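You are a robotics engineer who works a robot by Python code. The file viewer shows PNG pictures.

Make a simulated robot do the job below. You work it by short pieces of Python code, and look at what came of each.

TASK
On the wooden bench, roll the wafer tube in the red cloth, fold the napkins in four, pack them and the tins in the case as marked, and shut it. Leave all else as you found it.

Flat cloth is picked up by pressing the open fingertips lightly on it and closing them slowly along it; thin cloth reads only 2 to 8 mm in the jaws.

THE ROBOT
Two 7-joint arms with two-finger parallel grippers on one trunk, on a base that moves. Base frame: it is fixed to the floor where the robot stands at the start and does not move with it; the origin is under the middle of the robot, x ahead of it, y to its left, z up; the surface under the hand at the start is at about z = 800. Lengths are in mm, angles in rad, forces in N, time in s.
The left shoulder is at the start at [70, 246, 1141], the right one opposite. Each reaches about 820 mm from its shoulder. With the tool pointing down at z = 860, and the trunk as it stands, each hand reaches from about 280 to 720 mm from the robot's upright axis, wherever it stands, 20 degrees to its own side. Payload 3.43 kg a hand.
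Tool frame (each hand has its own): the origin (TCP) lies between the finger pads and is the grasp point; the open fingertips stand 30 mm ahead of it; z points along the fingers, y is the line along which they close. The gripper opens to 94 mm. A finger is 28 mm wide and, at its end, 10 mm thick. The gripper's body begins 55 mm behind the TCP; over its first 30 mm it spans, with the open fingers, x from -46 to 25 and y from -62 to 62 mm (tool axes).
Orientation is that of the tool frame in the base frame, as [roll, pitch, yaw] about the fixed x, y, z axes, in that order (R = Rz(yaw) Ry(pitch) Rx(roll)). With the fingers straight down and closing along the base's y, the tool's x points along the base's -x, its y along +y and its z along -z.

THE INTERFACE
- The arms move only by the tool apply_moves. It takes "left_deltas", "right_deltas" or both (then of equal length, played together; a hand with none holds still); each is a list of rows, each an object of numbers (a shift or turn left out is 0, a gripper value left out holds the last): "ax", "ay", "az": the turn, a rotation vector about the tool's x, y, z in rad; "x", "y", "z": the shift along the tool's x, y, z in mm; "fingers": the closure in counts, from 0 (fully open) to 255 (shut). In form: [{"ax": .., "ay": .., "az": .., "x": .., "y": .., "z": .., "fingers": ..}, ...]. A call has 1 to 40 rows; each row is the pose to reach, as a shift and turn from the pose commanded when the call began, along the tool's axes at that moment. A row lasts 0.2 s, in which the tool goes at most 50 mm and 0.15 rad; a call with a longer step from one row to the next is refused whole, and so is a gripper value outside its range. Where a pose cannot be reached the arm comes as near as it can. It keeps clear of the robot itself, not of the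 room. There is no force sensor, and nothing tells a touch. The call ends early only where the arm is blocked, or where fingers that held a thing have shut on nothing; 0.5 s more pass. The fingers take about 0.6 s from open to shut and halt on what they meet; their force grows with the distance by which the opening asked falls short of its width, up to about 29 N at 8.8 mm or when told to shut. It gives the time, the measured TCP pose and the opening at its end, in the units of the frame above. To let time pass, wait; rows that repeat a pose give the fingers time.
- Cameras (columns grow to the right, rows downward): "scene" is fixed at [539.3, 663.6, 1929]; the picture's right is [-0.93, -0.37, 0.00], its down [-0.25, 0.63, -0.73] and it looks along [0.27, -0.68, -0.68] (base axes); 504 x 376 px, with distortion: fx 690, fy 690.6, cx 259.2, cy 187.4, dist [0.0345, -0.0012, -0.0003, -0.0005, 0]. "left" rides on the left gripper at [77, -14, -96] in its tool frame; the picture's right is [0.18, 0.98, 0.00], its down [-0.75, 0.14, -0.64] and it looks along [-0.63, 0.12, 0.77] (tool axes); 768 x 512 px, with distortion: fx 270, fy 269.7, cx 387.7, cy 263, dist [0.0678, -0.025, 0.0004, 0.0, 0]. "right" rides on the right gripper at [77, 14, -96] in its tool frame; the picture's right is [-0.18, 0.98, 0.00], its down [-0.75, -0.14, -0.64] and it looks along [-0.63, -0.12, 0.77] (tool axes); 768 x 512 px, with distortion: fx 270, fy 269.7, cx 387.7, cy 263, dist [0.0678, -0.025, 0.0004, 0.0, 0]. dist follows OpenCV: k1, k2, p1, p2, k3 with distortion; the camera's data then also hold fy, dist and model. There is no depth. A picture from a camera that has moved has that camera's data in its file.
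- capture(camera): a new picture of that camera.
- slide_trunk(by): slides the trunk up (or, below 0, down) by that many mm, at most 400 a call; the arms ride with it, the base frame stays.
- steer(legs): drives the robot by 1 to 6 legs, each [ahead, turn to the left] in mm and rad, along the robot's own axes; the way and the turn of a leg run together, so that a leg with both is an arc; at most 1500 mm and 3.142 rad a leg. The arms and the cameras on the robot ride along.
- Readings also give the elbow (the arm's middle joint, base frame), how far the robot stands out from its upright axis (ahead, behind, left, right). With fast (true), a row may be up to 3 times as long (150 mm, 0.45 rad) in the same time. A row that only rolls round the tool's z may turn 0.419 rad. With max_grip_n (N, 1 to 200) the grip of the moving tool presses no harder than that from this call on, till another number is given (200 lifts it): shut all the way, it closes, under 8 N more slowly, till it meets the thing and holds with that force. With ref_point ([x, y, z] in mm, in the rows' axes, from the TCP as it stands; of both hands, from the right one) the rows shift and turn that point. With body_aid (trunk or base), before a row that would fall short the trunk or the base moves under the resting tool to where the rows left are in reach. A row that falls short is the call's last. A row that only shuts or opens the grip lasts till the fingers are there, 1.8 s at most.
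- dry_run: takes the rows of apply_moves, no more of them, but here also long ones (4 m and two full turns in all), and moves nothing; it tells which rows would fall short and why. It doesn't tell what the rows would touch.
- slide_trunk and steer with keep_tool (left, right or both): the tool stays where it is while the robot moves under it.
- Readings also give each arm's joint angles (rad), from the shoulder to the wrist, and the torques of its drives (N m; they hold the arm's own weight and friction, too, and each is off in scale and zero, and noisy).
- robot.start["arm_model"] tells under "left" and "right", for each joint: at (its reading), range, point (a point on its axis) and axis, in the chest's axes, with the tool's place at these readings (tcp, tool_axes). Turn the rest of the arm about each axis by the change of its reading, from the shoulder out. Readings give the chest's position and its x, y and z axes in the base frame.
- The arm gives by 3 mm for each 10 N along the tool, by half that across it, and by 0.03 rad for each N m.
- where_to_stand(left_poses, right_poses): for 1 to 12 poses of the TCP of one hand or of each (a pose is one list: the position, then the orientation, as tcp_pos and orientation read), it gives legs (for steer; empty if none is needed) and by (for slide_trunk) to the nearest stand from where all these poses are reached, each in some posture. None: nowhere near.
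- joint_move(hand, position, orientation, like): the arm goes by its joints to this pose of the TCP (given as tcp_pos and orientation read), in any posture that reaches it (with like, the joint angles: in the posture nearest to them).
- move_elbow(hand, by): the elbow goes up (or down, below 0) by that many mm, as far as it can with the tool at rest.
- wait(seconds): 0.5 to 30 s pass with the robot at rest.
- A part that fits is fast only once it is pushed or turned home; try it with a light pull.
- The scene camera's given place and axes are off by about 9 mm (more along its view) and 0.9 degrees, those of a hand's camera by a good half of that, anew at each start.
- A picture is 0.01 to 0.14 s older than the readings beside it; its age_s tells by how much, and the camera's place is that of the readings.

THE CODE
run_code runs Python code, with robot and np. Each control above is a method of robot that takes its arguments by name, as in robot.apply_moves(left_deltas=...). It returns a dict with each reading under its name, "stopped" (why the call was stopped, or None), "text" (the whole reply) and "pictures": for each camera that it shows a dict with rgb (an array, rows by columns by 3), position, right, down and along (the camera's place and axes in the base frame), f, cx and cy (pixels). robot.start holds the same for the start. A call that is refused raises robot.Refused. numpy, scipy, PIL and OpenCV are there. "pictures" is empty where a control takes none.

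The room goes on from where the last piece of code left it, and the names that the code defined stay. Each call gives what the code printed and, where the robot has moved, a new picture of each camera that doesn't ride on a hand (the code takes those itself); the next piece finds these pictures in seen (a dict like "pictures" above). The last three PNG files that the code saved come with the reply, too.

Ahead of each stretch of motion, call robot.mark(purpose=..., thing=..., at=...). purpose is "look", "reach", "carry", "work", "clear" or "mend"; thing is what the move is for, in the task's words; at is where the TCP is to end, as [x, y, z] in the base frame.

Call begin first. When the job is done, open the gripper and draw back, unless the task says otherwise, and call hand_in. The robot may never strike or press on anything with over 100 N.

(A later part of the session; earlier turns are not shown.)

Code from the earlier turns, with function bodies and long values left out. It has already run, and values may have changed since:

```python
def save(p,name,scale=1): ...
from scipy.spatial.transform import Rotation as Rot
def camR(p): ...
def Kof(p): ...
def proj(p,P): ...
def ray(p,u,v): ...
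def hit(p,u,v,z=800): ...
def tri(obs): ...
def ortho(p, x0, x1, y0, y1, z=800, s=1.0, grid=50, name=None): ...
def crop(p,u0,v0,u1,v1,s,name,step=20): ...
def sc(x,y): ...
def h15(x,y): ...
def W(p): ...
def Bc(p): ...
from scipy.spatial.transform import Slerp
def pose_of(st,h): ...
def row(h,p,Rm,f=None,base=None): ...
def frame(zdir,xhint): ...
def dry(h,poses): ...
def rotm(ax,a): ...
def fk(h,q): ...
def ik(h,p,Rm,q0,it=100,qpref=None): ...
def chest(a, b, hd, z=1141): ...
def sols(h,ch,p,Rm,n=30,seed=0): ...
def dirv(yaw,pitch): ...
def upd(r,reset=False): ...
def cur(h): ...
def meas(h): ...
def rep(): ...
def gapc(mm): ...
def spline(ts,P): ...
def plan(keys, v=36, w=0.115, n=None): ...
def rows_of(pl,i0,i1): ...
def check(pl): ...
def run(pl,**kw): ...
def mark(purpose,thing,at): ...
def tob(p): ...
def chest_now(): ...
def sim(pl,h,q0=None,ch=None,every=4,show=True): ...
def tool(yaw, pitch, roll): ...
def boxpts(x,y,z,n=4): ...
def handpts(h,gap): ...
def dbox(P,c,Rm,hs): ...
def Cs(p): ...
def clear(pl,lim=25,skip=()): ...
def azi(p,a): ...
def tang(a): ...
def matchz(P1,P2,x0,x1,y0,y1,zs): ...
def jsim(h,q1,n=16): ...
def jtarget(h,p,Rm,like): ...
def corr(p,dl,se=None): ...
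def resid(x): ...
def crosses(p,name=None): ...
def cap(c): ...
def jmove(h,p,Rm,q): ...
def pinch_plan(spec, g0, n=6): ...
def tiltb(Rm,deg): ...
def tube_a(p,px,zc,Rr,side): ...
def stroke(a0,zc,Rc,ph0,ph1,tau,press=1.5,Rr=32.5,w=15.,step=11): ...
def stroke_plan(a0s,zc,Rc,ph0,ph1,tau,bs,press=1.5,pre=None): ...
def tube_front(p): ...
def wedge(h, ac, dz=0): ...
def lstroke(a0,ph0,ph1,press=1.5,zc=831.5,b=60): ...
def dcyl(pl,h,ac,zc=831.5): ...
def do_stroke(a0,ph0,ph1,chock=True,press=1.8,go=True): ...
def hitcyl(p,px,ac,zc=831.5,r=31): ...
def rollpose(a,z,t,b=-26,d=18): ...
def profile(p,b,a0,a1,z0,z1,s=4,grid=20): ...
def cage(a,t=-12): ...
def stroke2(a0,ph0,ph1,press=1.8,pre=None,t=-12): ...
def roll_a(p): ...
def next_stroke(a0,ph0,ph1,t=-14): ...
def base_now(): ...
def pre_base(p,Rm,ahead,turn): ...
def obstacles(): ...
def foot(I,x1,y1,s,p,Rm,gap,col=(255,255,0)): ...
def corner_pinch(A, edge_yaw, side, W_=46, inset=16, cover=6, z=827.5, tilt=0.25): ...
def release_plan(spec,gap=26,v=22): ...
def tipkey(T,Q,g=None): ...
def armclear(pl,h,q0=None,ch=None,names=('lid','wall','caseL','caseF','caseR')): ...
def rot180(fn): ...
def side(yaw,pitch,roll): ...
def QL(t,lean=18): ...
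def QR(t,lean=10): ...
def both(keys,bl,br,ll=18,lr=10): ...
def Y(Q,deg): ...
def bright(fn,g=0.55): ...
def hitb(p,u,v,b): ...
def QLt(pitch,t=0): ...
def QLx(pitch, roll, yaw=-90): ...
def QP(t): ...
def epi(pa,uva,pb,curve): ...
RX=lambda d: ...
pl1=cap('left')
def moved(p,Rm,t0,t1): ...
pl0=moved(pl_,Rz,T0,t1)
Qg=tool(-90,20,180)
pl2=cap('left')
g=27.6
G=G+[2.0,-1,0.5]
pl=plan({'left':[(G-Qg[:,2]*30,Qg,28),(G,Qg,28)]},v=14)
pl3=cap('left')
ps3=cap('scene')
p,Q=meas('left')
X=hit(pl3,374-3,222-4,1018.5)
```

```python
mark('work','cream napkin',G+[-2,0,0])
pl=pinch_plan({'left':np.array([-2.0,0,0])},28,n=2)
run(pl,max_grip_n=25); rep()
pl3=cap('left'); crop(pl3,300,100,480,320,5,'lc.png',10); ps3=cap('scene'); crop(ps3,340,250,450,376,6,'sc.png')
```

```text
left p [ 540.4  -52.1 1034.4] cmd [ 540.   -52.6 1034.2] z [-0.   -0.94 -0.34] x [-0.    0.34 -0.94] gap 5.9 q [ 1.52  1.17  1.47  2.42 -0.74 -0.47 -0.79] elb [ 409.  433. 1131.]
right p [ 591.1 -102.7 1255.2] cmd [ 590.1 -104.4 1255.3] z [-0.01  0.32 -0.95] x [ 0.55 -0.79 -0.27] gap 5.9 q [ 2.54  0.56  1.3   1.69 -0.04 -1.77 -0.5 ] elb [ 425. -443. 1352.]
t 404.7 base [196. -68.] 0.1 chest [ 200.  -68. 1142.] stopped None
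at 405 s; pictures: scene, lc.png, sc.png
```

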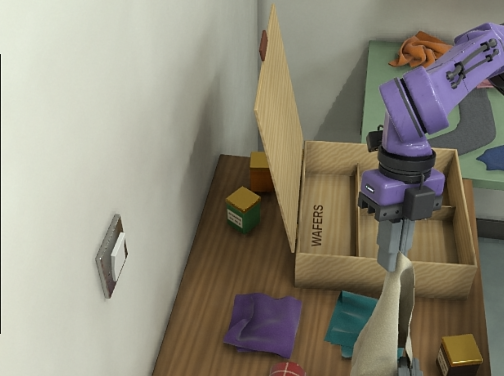

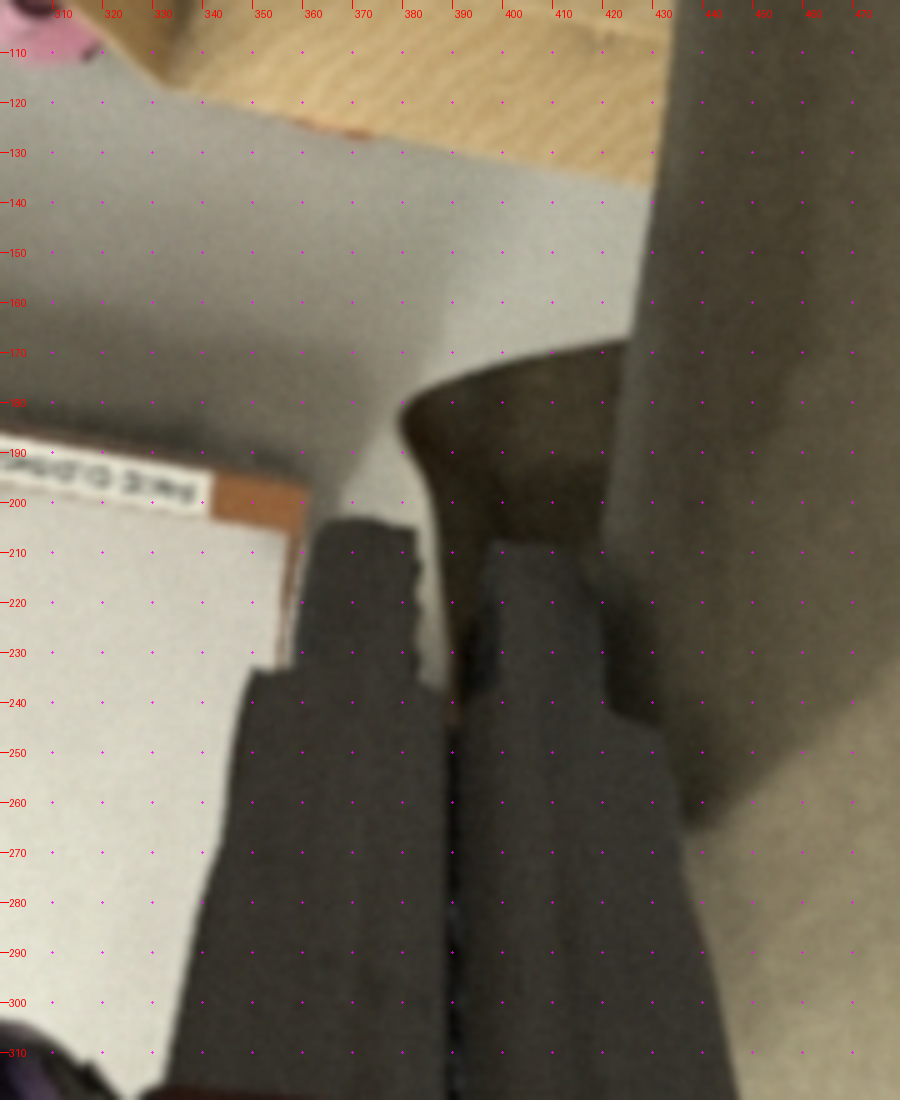

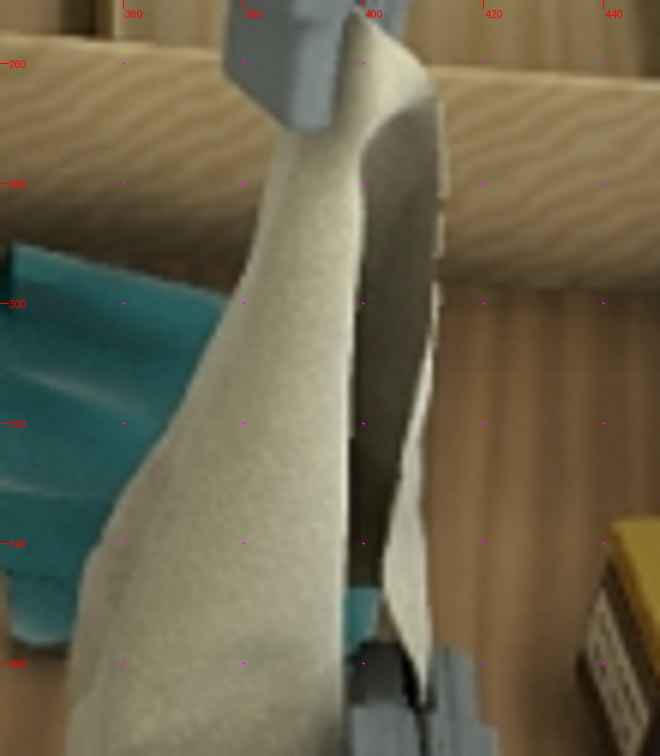

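```python
def tips(h):
    p,Q=cur(h); return p+30*Q[:,2]
TL,TR=tips('left'),tips('right'); print(TL,TR,np.linalg.norm(TL-TR))
v0=(TL-TR)/np.linalg.norm(TL-TR); v1=np.array([0,1.,0]); c0=(TL+TR)/2; c1=np.array([610,-30,1112.])
QL0,QR0=cur('left')[1],cur('right')[1]; QL1,QR1=QL(10,8),QR(10,8)
def sl(A,B,s): return Slerp([0,1],Rot.from_matrix([A,B]))(s).as_matrix()
kl=[];kr=[]
om=np.arccos(v0@v1)
for s,d in [(0.25,208),(0.5,208),(0.75,212),(1,218)]:
    v=(np.sin((1-s)*om)*v0+np.sin(s*om)*v1)/np.sin(om); c=c0+(c1-c0)*s+np.array([0,0,22*np.sin(np.pi*s)])
    kl.append(tipkey(c+v*d/2,sl(QL0,QL1,s))); kr.append(tipkey(c-v*d/2,sl(QR0,QR1,s)))
pl=plan({'left':kl,'right':kr},v=26,w=0.11)
c=clear(pl,40); sim(pl,'left'); sim(pl,'right'); check(pl)
print([round(float(np.linalg.norm((a[0]+30*a[1][:,2])-(b[0]+30*b[1][:,2])))) for a,b in zip(pl['left'],pl['right'])])
```

```text
[ 540.    -80.82 1023.98] [ 589.95  -94.73 1226.9 ] 209.44123398819622
clear {'hands': (142, 11)}
0 [ 544.  -41. 1041.] [ 1.63  1.18  1.44  2.41 -0.75 -0.59 -0.64] [ 405.  435. 1146.] 0.0 0.0
4 [ 567.   24. 1085.] [ 1.92  1.19  1.46  2.27 -0.53 -1.2  -0.27] [ 397.  436. 1186.] 0.0 0.0
8 [ 593.   66. 1120.] [ 2.12  1.01  1.42  2.03 -0.32 -1.73 -0.  ] [ 423.  409. 1231.] 0.0 0.0
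11 [ 615.   83. 1141.] [ 2.23  0.82  1.33  1.84 -0.16 -2.06  0.15] [ 445.  371. 1270.] 0.0 0.0
0 [ 593. -110. 1256.] [ 2.55  0.56  1.28  1.68 -0.02 -1.8  -0.46] [ 423. -444. 1353.] 0.0 0.0
4 [ 605. -137. 1248.] [ 2.59  0.55  1.17  1.64  0.06 -1.9  -0.3 ] [ 418. -443. 1357.] 0.0 0.0
8 [ 612. -148. 1198.] [ 2.57  0.55  1.07  1.7   0.03 -1.84 -0.17] [ 425. -442. 1353.] 0.0 0.0
11 [ 615. -143. 1141.] [ 2.51  0.51  1.    1.76 -0.04 -1.73 -0.09] [ 440. -433. 1346.] 0.0 0.0
12 rows: every row is in reach
[207, 206, 208, 208, 208, 208, 209, 211, 212, 212, 214, 218]
at 408 s; pictures: scene
```

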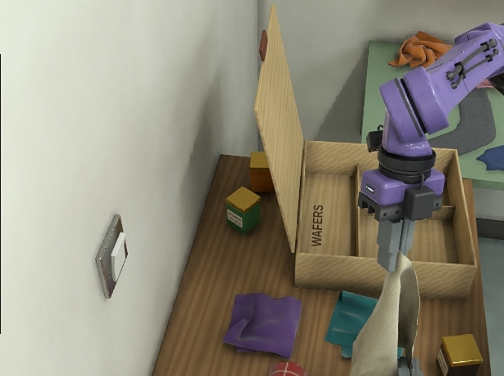

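```python
mark('work','cream napkin',pl['left'][-1][0])
run(pl); rep()
pl_=cap('left'); pr_=cap('right'); save(pl_,'l.png',1.4); save(pr_,'r.png',1.4)
```

```text
left p [ 615.5   84.1 1141.8] cmd [ 615.2   83.2 1141.3] z [-0.17 -0.14 -0.98] x [-0.03  0.99 -0.14] gap 5.9 q [ 2.24  0.82  1.31  1.84 -0.16 -2.05  0.14] elb [ 443.  372. 1272.]
right p [ 615.7 -142.1 1140.9] cmd [ 615.2 -143.2 1141.3] z [-0.17  0.14 -0.98] x [-0.02 -0.99 -0.13] gap 5.9 q [ 2.52  0.5   1.    1.76 -0.04 -1.72 -0.1 ] elb [ 440. -431. 1348.]
t 411.0 base [196. -68.] 0.1 chest [ 200.  -68. 1142.] stopped None
at 411 s; pictures: scene, l.png, r.png
```

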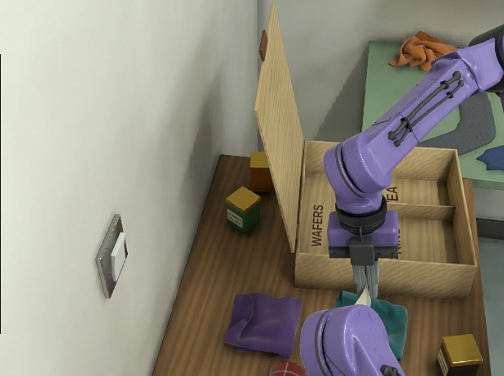

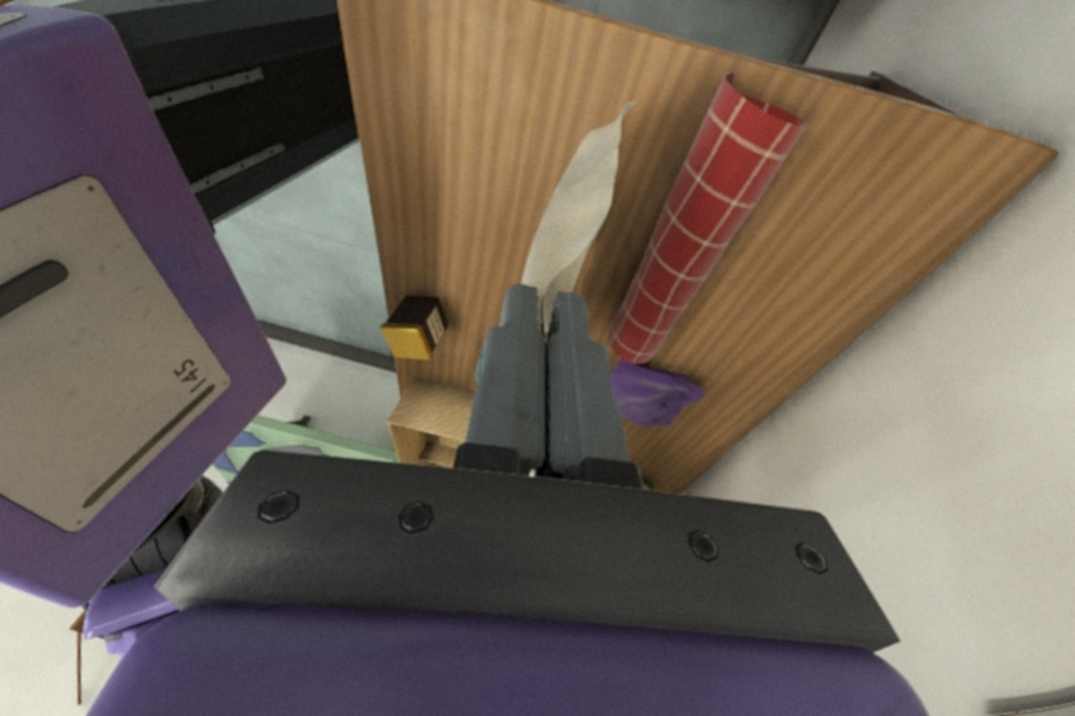

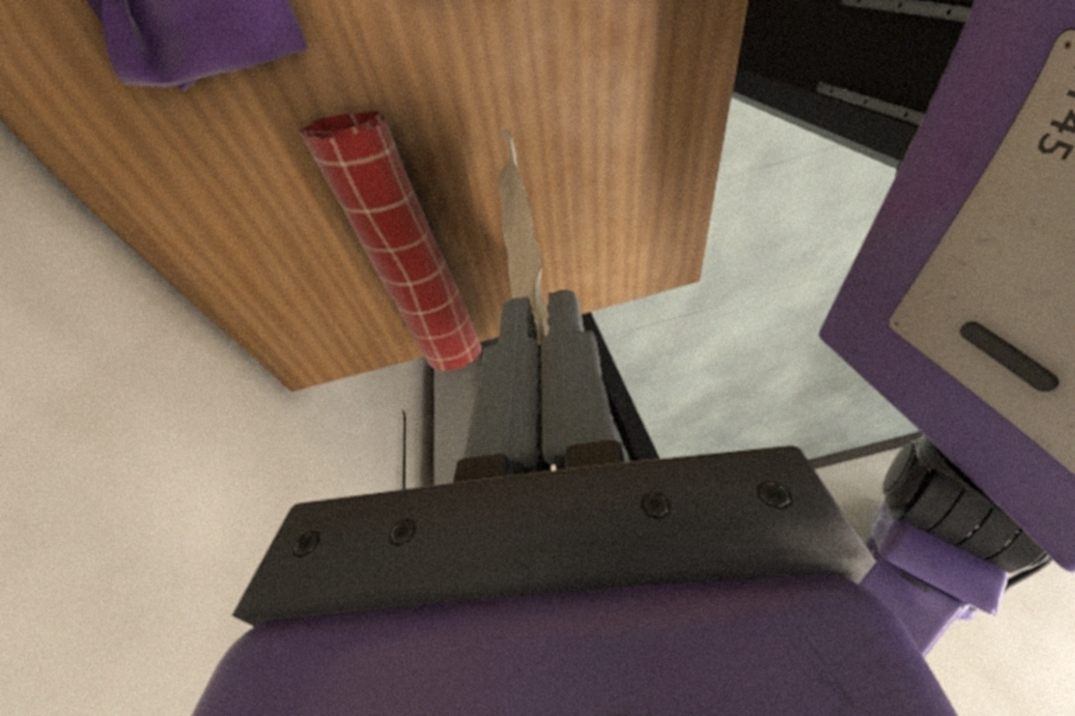

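```python
crop(pl_,340,50,480,260,5,'lc.png',10); crop(pr_,330,70,440,260,5.5,'rc.png',10)
for b in (90,100,110): print('L corner',hitb(pl_,451,72,b).round())
for b in (-150,-160,-170): print('R corner',hitb(pr_,362,93,b).round())
for z in (860,875,890): print(z,hit(pl_,451,72,z).round(),hit(pr_,362,93,z).round())
```

```text
L corner [630.  90. 798.]
L corner [629. 100. 849.]
L corner [627. 110. 900.]
R corner [ 595. -150.  918.]
R corner [ 598. -160.  954.]
R corner [ 600. -170.  991.]
860 [629. 102. 860.] [ 591. -134.  860.]
875 [628. 105. 875.] [ 592. -138.  875.]
890 [628. 108. 890.] [ 593. -142.  890.]
at 411 s; pictures: lc.png, rc.png
```

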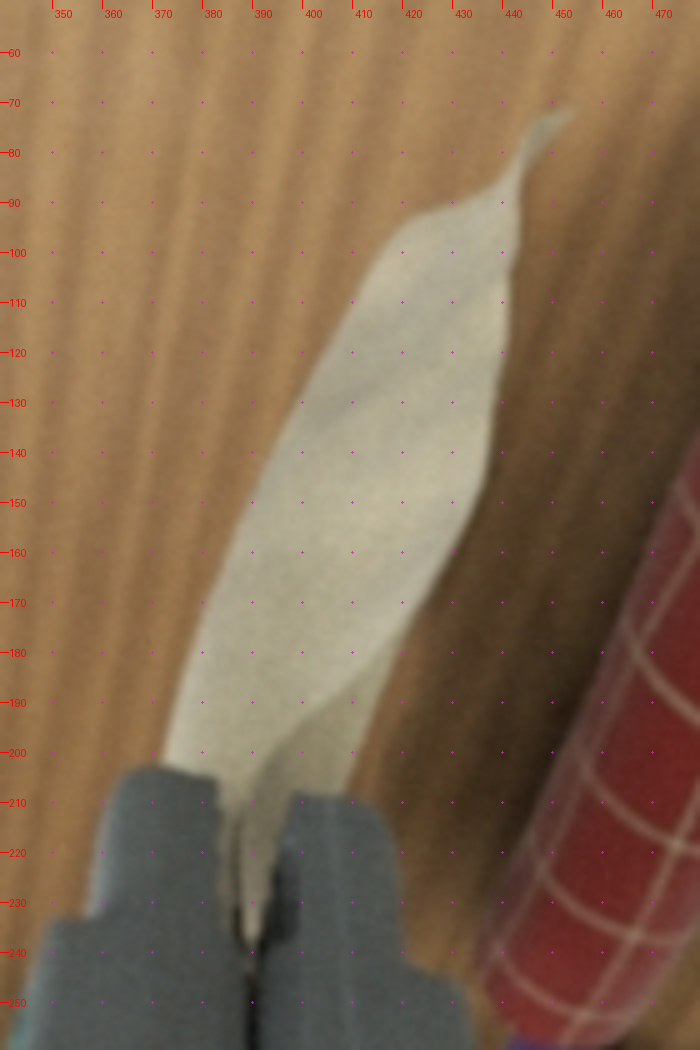

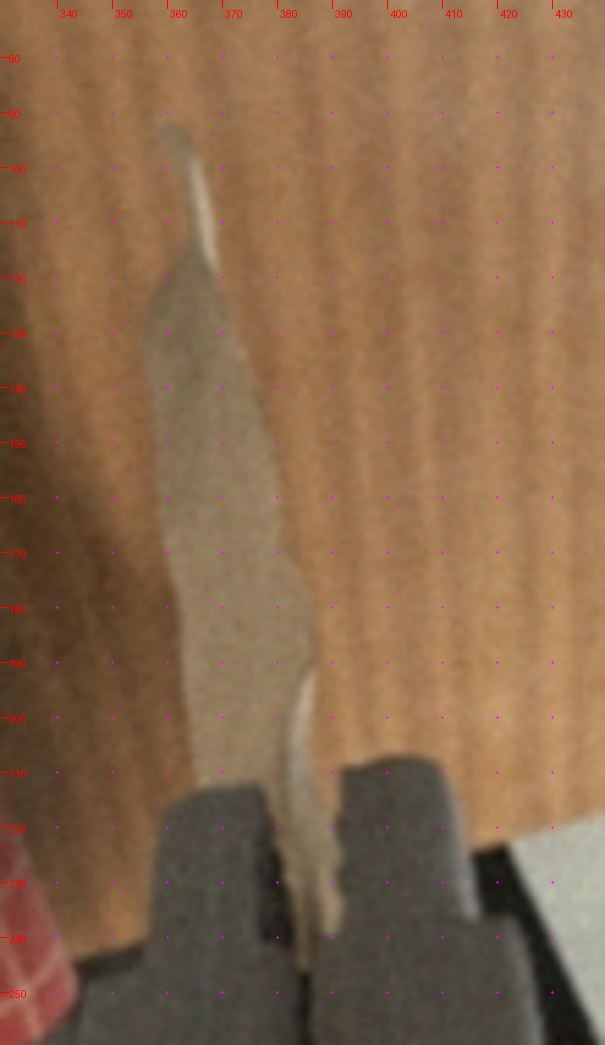

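```python
def both(path,bc=-30,sp=226,lean=8):
    kl=[];kr=[]
    for k in path:
        a,z,t=k[:3]; g=k[3] if len(k)>3 else None; da=k[4] if len(k)>4 else 0
        kl.append(tipkey([a+da,bc+sp/2,z],QL(t,lean),g)); kr.append(tipkey([a-da,bc-sp/2,z],QR(t,lean),g))
    return {'left':kl,'right':kr}
pl=plan(both([(626,1062,12,None,-8),(604,1028,18,None,-6),(542,992,25,None,-2),(484,953,31),(433,917,35)]),v=[22,22,26,26,24])
c=clear(pl,40); sim(pl,'left'); sim(pl,'right')
mark('work','cream napkin',pl['left'][-1][0])
if check(pl) and c['hands'][0]>60: run(pl)
rep()
pl_=cap('left'); pr_=cap('right'); save(pl_,'l.png',1.4); save(pr_,'r.png',1.4)
```

```text
clear {'hands': (145, 0)}
0 [ 618.   84. 1129.] [ 2.22  0.83  1.31  1.84 -0.19 -2.03  0.13] [ 447.  372. 1267.] 0.0 0.0
4 [ 607.   87. 1056.] [ 2.07  0.85  1.26  1.9  -0.27 -1.94  0.07] [ 459.  378. 1236.] 0.0 0.0
8 [ 535.   87. 1006.] [ 2.    0.95  1.2   2.12 -0.3  -1.85  0.11] [ 446.  398. 1213.] 0.0 0.0
12 [461.  87. 949.] [ 1.88  1.03  1.13  2.32 -0.44 -1.7   0.12] [ 435.  414. 1183.] 0.0 0.0
13 [450.  87. 941.] [ 1.86  1.04  1.11  2.34 -0.46 -1.68  0.12] [ 435.  415. 1179.] 0.0 0.0
0 [ 623. -144. 1129.] [ 2.48  0.5   0.99  1.75 -0.06 -1.71 -0.12] [ 447. -430. 1343.] 0.0 0.0
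4 [ 619. -147. 1056.] [ 2.33  0.49  0.94  1.78 -0.11 -1.62 -0.18] [ 475. -430. 1314.] 0.0 0.0
8 [ 537. -147. 1006.] [ 2.3   0.56  0.9   2.04 -0.14 -1.47 -0.14] [ 475. -447. 1300.] 0.0 0.0
12 [ 461. -147.  949.] [ 2.21  0.57  0.85  2.24 -0.26 -1.26 -0.14] [ 488. -451. 1279.] 0.0 0.0
13 [ 450. -147.  941.] [ 2.19  0.56  0.84  2.26 -0.28 -1.23 -0.15] [ 492. -450. 1274.] 0.0 0.0
14 rows: every row is in reach
left p [449.7  87.7 941.6] cmd [450.   87.2 941.3] z [-0.57 -0.14 -0.81] x [-0.08  0.99 -0.11] gap 5.9 q [ 1.85  1.04  1.13  2.35 -0.46 -1.69  0.13] elb [ 434.  416. 1176.]
right p [ 450.7 -146.6  941. ] cmd [ 450.  -147.2  941.3] z [-0.57  0.14 -0.81] x [-0.08 -0.99 -0.11] gap 6.0 q [ 2.19  0.56  0.84  2.26 -0.28 -1.23 -0.15] elb [ 492. -448. 1275.]
t 414.5 base [196. -68.] 0.1 chest [ 200.  -68. 1142.] stopped None
at 415 s; pictures: scene, l.png, r.png
```

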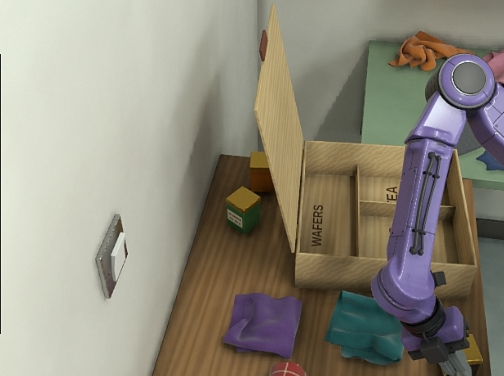

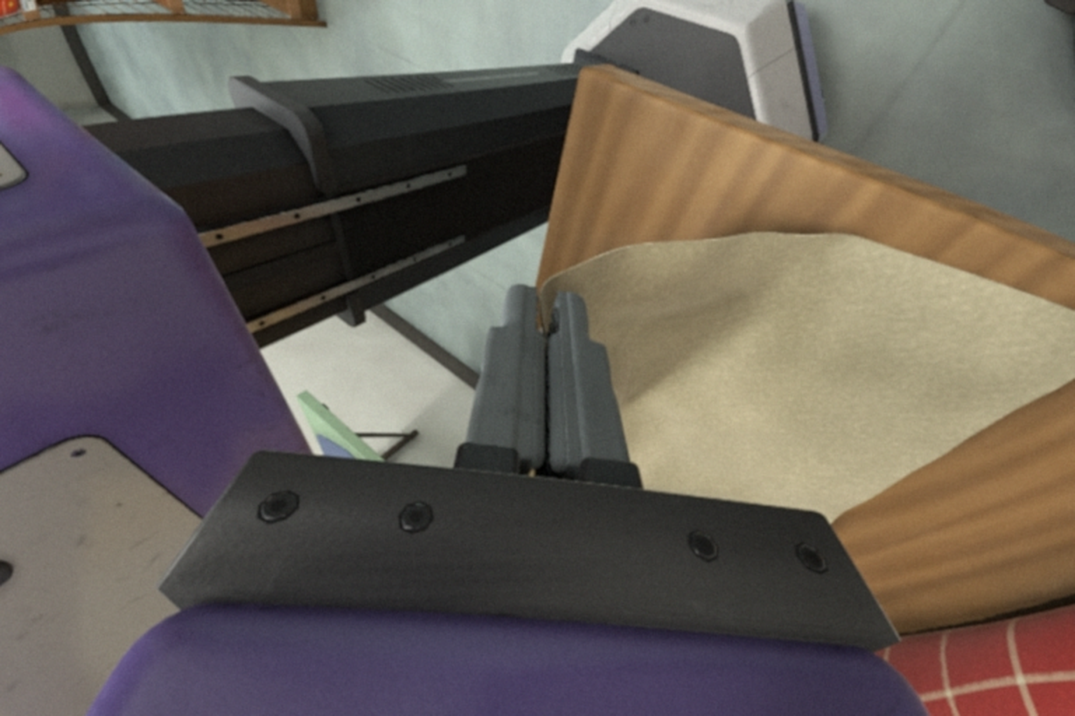

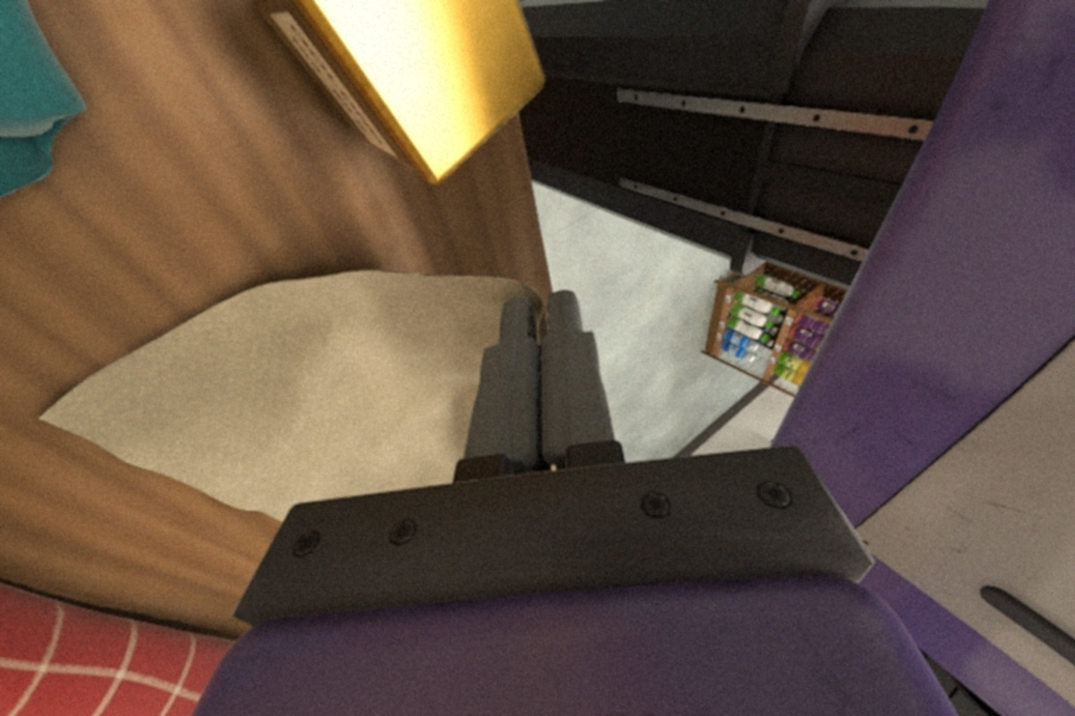

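```python
for uv in [(28,298),(90,330),(150,357),(198,371),(190,201)]: print('R',uv,hit(pr_,*uv,803).round())
for uv in [(766,271),(700,305),(597,372),(766,222),(610,168)]: print('L',uv,hit(pl_,*uv,803).round())
I=ortho(pr_,440,760,-260,40,803,2.2,50,'o1.png'); I=ortho(pl_,440,760,-140,160,803,2.2,50,'o2.png')
```

```text
R (28, 298) [ 621. -143.  803.]
R (90, 330) [ 621. -104.  803.]
R (150, 357) [620. -54. 803.]
R (198, 371) [612.  -8. 803.]
R (190, 201) [ 517. -154.  803.]
L (766, 271) [609. 100. 803.]
L (700, 305) [607.  64. 803.]
L (597, 372) [616. -37. 803.]
L (766, 222) [588. 121. 803.]
L (610, 168) [513. 116. 803.]
at 415 s; pictures: o1.png, o2.png
```

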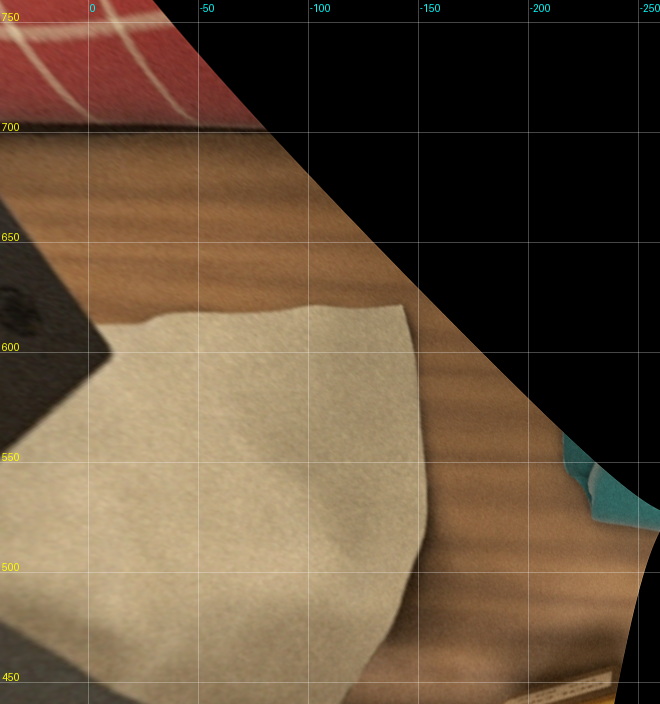

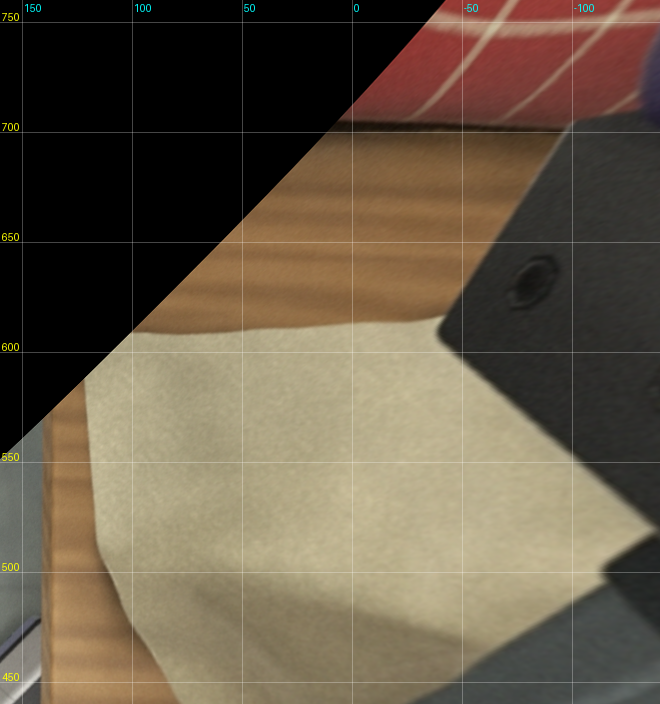

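```python
def both2(path,sp=226,lean=8):
    kl=[];kr=[]
    for a,z,t,bc,da in path:
        yaw=np.degrees(np.arctan2(-2*da,sp))
        kl.append(tipkey([a+da,bc+sp/2,z],Y(QL(t,lean),yaw))); kr.append(tipkey([a-da,bc-sp/2,z],Y(QR(t,lean),yaw)))
    return {'left':kl,'right':kr}
pl=plan(both2([(484,923,32,-20,-3),(532,895,28,-15,-5),(570,859,25,-12,-6),(586,832,23,-11,-6),(591,819,22,-11,-6)]),v=[22,22,20,16,10])
c=clear(pl,40); 
mark('work','cream napkin',pl['left'][-1][0])
ok=check(pl) and all(v[0]>8 for k,v in c.items())
if ok: run(pl)
rep()
pl_=cap('left'); pr_=cap('right'); save(pl_,'l.png',1.4); save(pr_,'r.png',1.4)
```

```text
clear {('left', 'fing', 'bench'): (13.4, 12), ('left', 'body', 'roll'): (16.4, 12), ('right', 'fing', 'bench'): (13.4, 12), ('right', 'body', 'roll'): (4.8, 12), 'hands': (150, 0)}
13 rows: every row is in reach
left p [449.7  87.7 941.6] cmd [450.   87.2 941.3] z [-0.57 -0.14 -0.81] x [-0.08  0.99 -0.11] gap 5.9 q [ 1.85  1.04  1.13  2.35 -0.46 -1.69  0.13] elb [ 434.  416. 1176.]
right p [ 450.7 -146.6  941. ] cmd [ 450.  -147.2  941.3] z [-0.57  0.14 -0.81] x [-0.08 -0.99 -0.11] gap 6.0 q [ 2.19  0.56  0.84  2.26 -0.28 -1.23 -0.15] elb [ 492. -448. 1275.]
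t 414.5 base [196. -68.] 0.1 chest [ 200.  -68. 1142.] stopped None
at 415 s; pictures: scene, l.png, r.png
```

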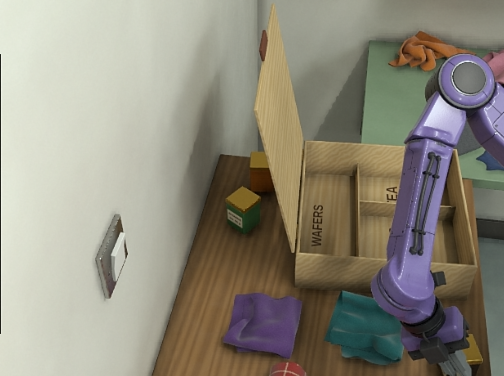

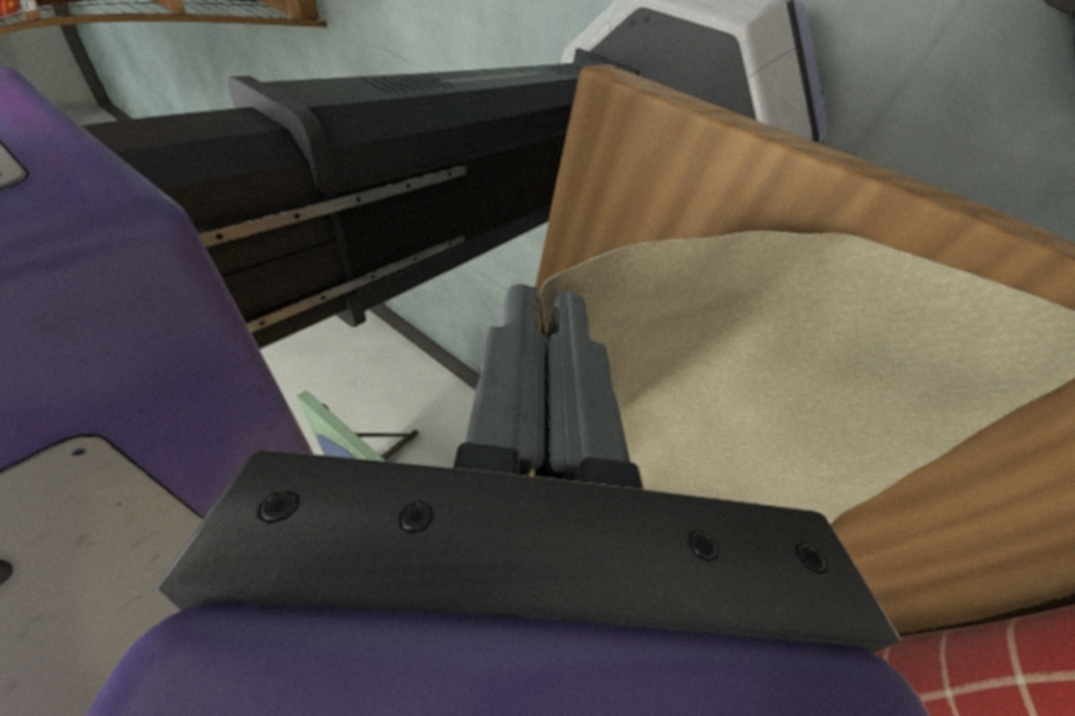

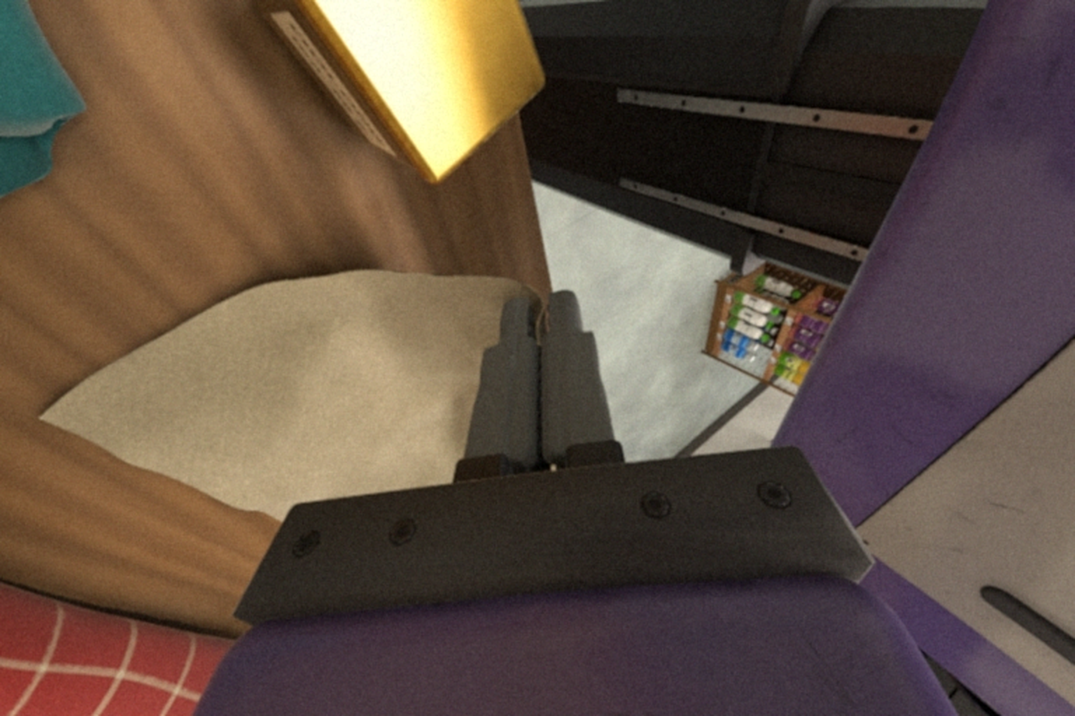

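```python
pl=plan(both2([(484,923,32,-20,-3),(532,895,28,-15,-5),(570,859,24,-12,-6),(586,832,21,-11,-6),(591,819,19,-11,-6)]),v=[22,22,20,16,10])
c=clear(pl,40); 
mark('work','cream napkin',pl['left'][-1][0])
ok=check(pl) and all(v[0]>8 for k,v in c.items())
if ok: run(pl)
rep()
pl_=cap('left'); pr_=cap('right'); save(pl_,'l.png',1.4); save(pr_,'r.png',1.4)
```

```text
clear {('left', 'fing', 'bench'): (13.9, 12), ('left', 'body', 'roll'): (21.6, 12), ('right', 'fing', 'bench'): (13.9, 12), ('right', 'body', 'roll'): (10.1, 12), 'hands': (150, 0)}
13 rows: every row is in reach
left p [594.8 107.4 847.1] cmd [594.4 106.7 847.1] z [-0.32 -0.16 -0.94] x [-0.1   0.99 -0.14] gap 5.9 q [ 1.63  0.91  1.16  1.93 -0.85 -1.5  -0.15] elb [ 469.  391. 1144.]
right p [ 608.  -126.9  847. ] cmd [ 606.9 -127.7  847.1] z [-0.33  0.12 -0.93] x [ 0.01 -0.99 -0.13] gap 6.0 q [ 1.92  0.34  0.81  1.74 -0.52 -1.15 -0.37] elb [ 540. -389. 1222.]
t 417.9 base [196. -68.] 0.1 chest [ 200.  -68. 1144.] stopped None
at 418 s; pictures: scene, l.png, r.png
```

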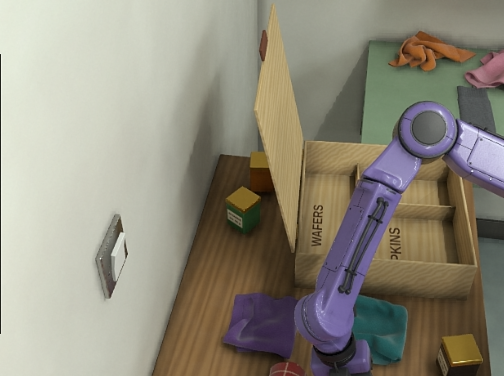

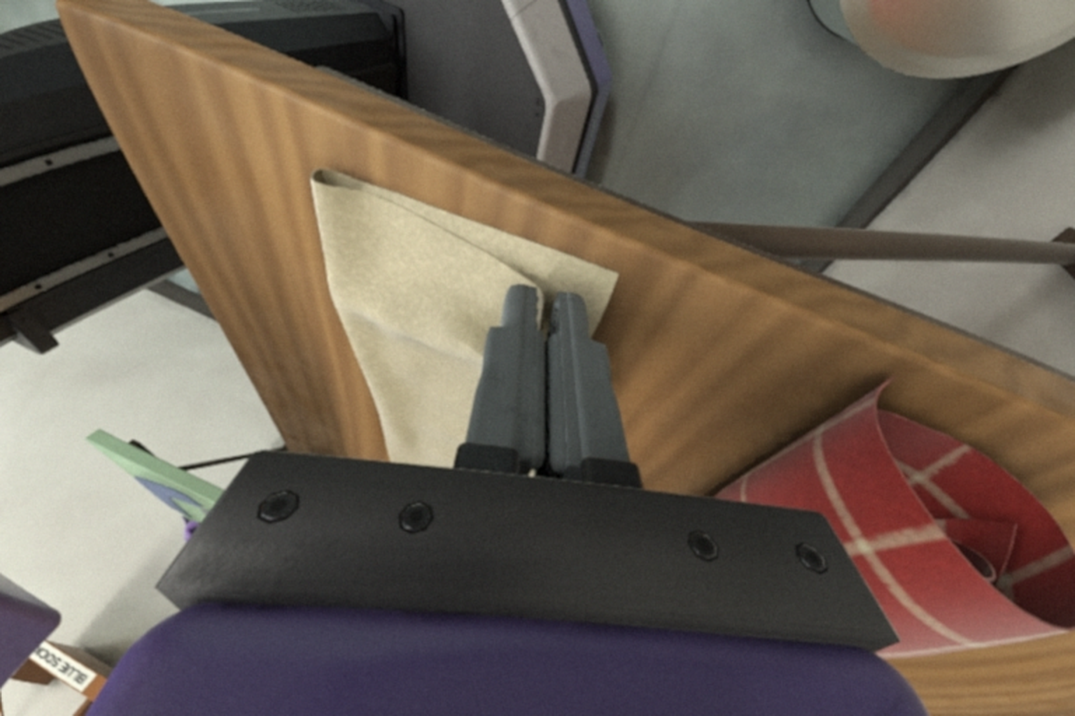

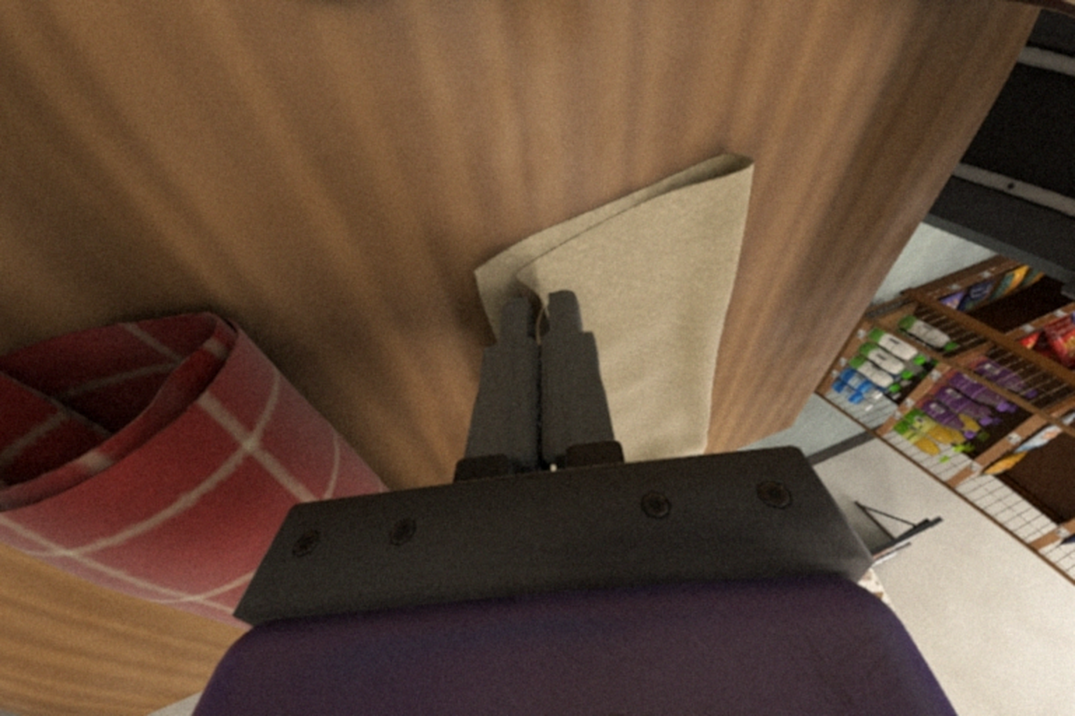

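```python
I=ortho(pr_,440,700,-200,40,804,3,50,'o1.png'); I=ortho(pl_,440,700,-80,160,804,3,50,'o2.png')
crop(pr_,320,150,450,260,7,'rc.png',10)
print(hit(pr_,537,115,808).round(),hit(pr_,520,109,803).round(),hit(pr_,339,193,803).round(),hit(pl_,223,127,808).round(),hit(pl_,442,195,803).round())
```

```text
[ 501. -153.  808.] [ 509. -157.  803.] [ 617. -143.  803.] [480. 111. 808.] [607. 123. 803.]
at 418 s; pictures: o1.png, o2.png, rc.png
```

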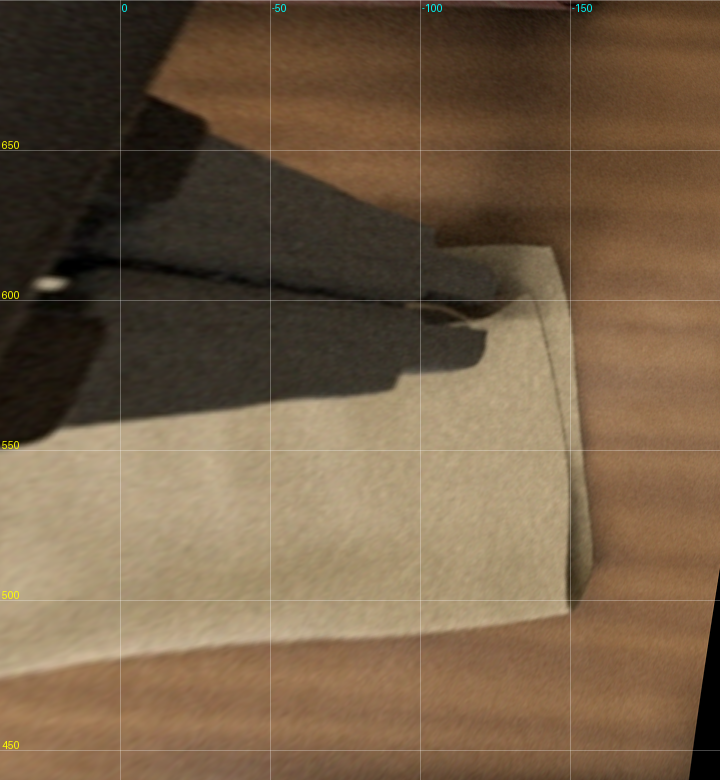

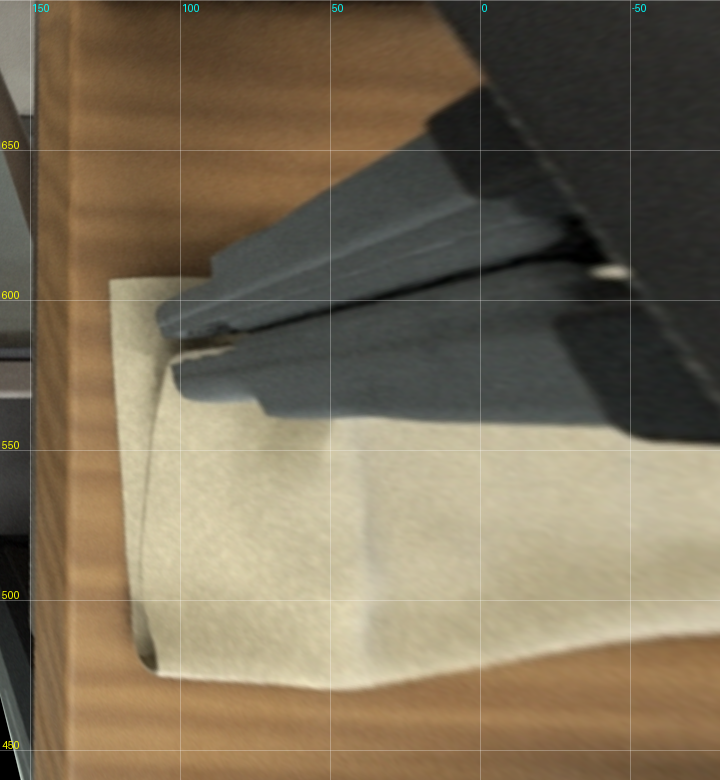

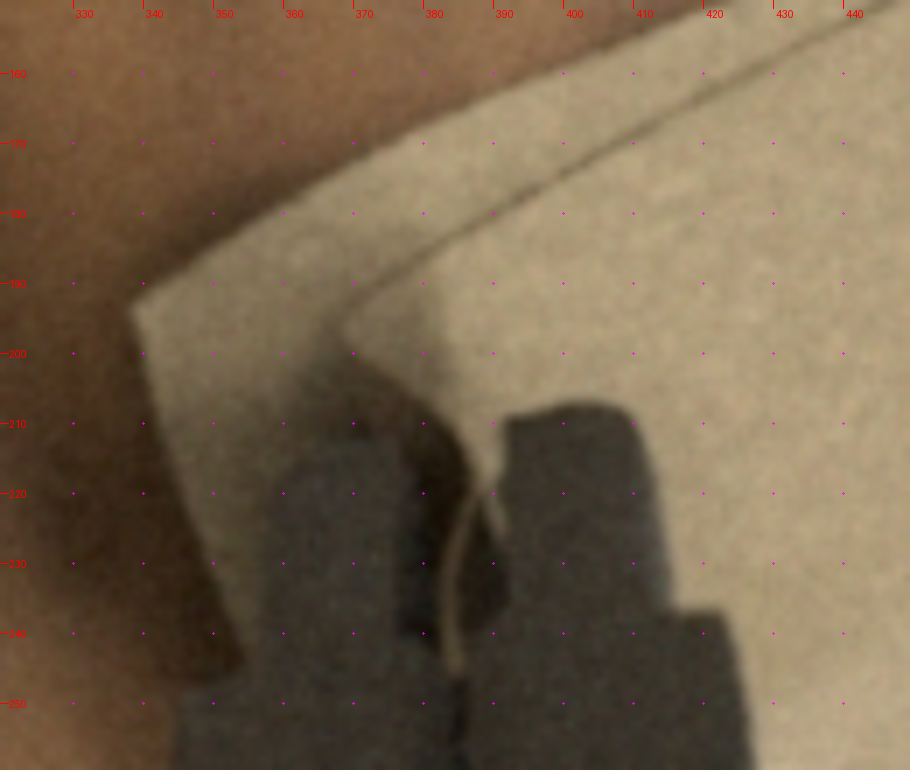

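```python
def LR(L,R_):
    return {'left':[tipkey([a,b,z],Y(QL(t,8),3),g) for a,b,z,t,g in L],'right':[tipkey([a,b,z],Y(QR(t,8),3),g) for a,b,z,t,g in R_]}
L=[(590,103,816,13,None),(599,103,821,6,24),(620,104,823,-3,24),(626,104,870,-3,24),(610,90,930,0,30)]
R_=[(613,-124,816,11,None),(622,-124,821,5,24),(641,-124,823,-4,24),(644,-124,870,-4,24),(620,-130,930,0,30)]
pl=plan(LR(L,R_),v=[9,8,9,25,32],n=[2,3,3,0,0])
c=clear(pl,30)
mark('clear','cream napkin',pl['left'][-1][0])
ok=check(pl) and all(v[0]>6 for k,v in c.items())
if ok: run(pl)
rep()
pl_=cap('left'); pr_=cap('right'); save(pl_,'l.png',1.4); save(pr_,'r.png',1.4)
```

```text
clear {('left', 'fing', 'bench'): (11.9, 1), ('left', 'body', 'roll'): (24.1, 0), ('right', 'fing', 'bench'): (12.2, 1), ('right', 'body', 'roll'): (13.2, 0), ('right', 'fing', 'roll'): (18.7, 8), 'hands': (144, 12)}
13 rows: every row is in reach
left p [609.2  94.2 959.9] cmd [609.8  94.2 959.7] z [ 0.01 -0.14 -0.99] x [-0.05  0.99 -0.14] gap 29.8 q [ 1.92  1.    1.23  2.18 -0.95 -1.54  0.06] elb [ 440.  408. 1193.]
right p [ 620.9 -133.6  959.1] cmd [ 620.2 -134.2  959.7] z [-0.01  0.14 -0.99] x [ 0.05 -0.99 -0.14] gap 28.2 q [ 2.32  0.44  0.82  2.02 -0.69 -1.03 -0.22] elb [ 483. -418. 1312.]
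t 421.2 base [196. -68.] 0.1 chest [ 200.  -68. 1142.] stopped None
at 421 s; pictures: scene, l.png, r.png
```

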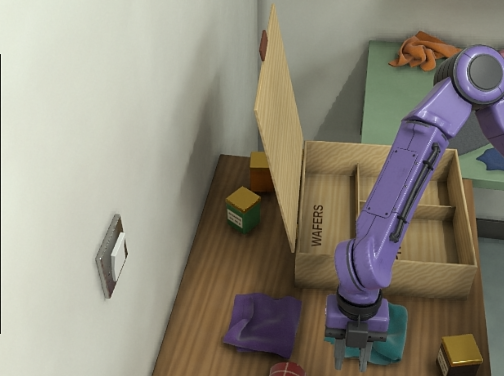

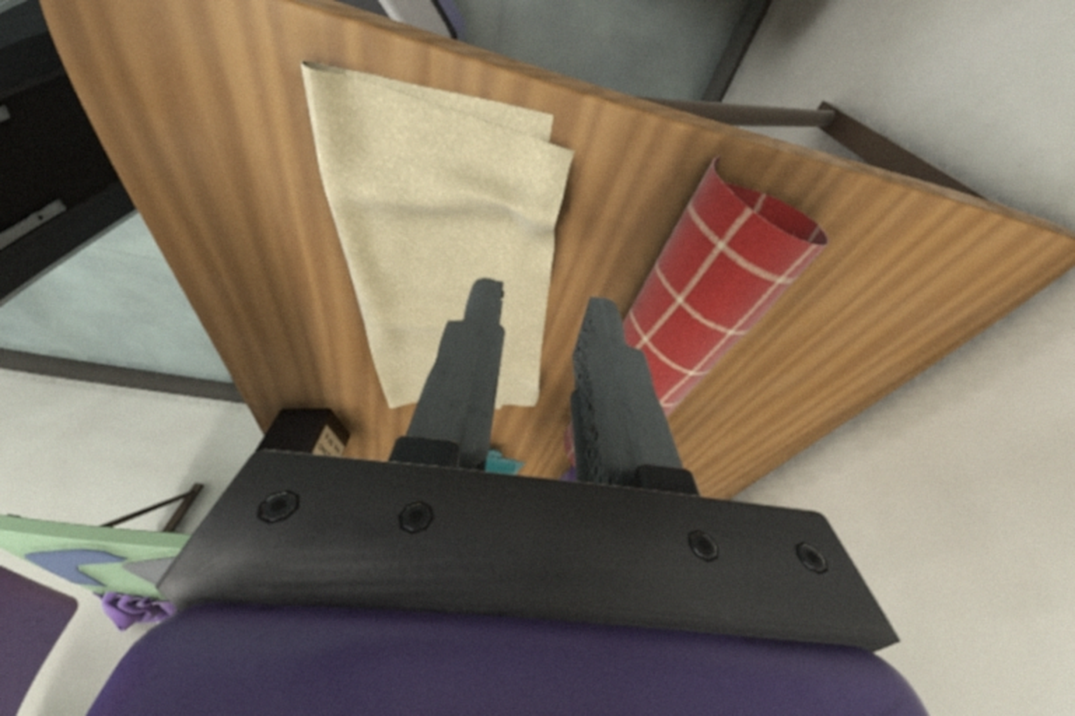

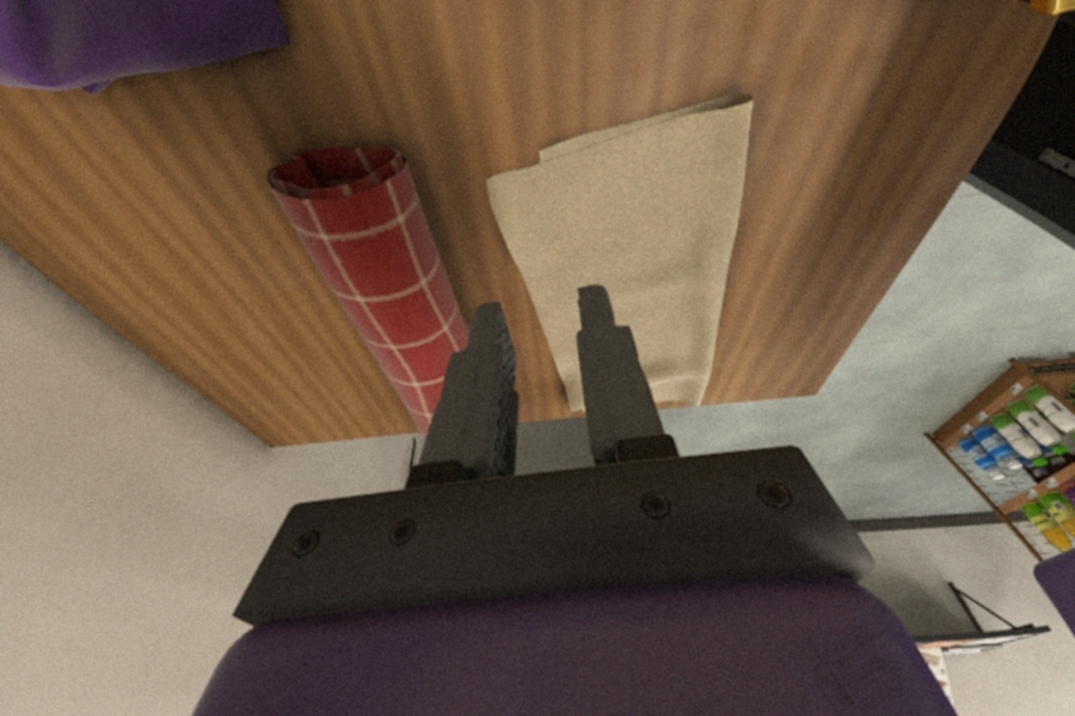

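```python
I1=ortho(pr_,440,720,-220,60,804,2.8,50,'o1.png'); I2=ortho(pl_,440,720,-120,160,804,2.8,50,'o2.png')
for n,uv in [('top far',(348,128)),('bot far',(385,107)),('crease',(537,70)),('creasebot',(528,67))]: print('R',n,hit(pr_,*uv,804).round())
for n,uv in [('top far',(409,108)),('bot far',(395,82)),('crease',(216,46))]: print('L',n,hit(pl_,*uv,804).round())
```

```text
R top far [ 650. -136.  804.]
R bot far [ 617. -147.  804.]
R crease [ 502. -154.  804.]
R creasebot [ 509. -157.  804.]
L top far [621. 109. 804.]
L bot far [606. 123. 804.]
L crease [481. 113. 804.]
at 421 s; pictures: o1.png, o2.png
```

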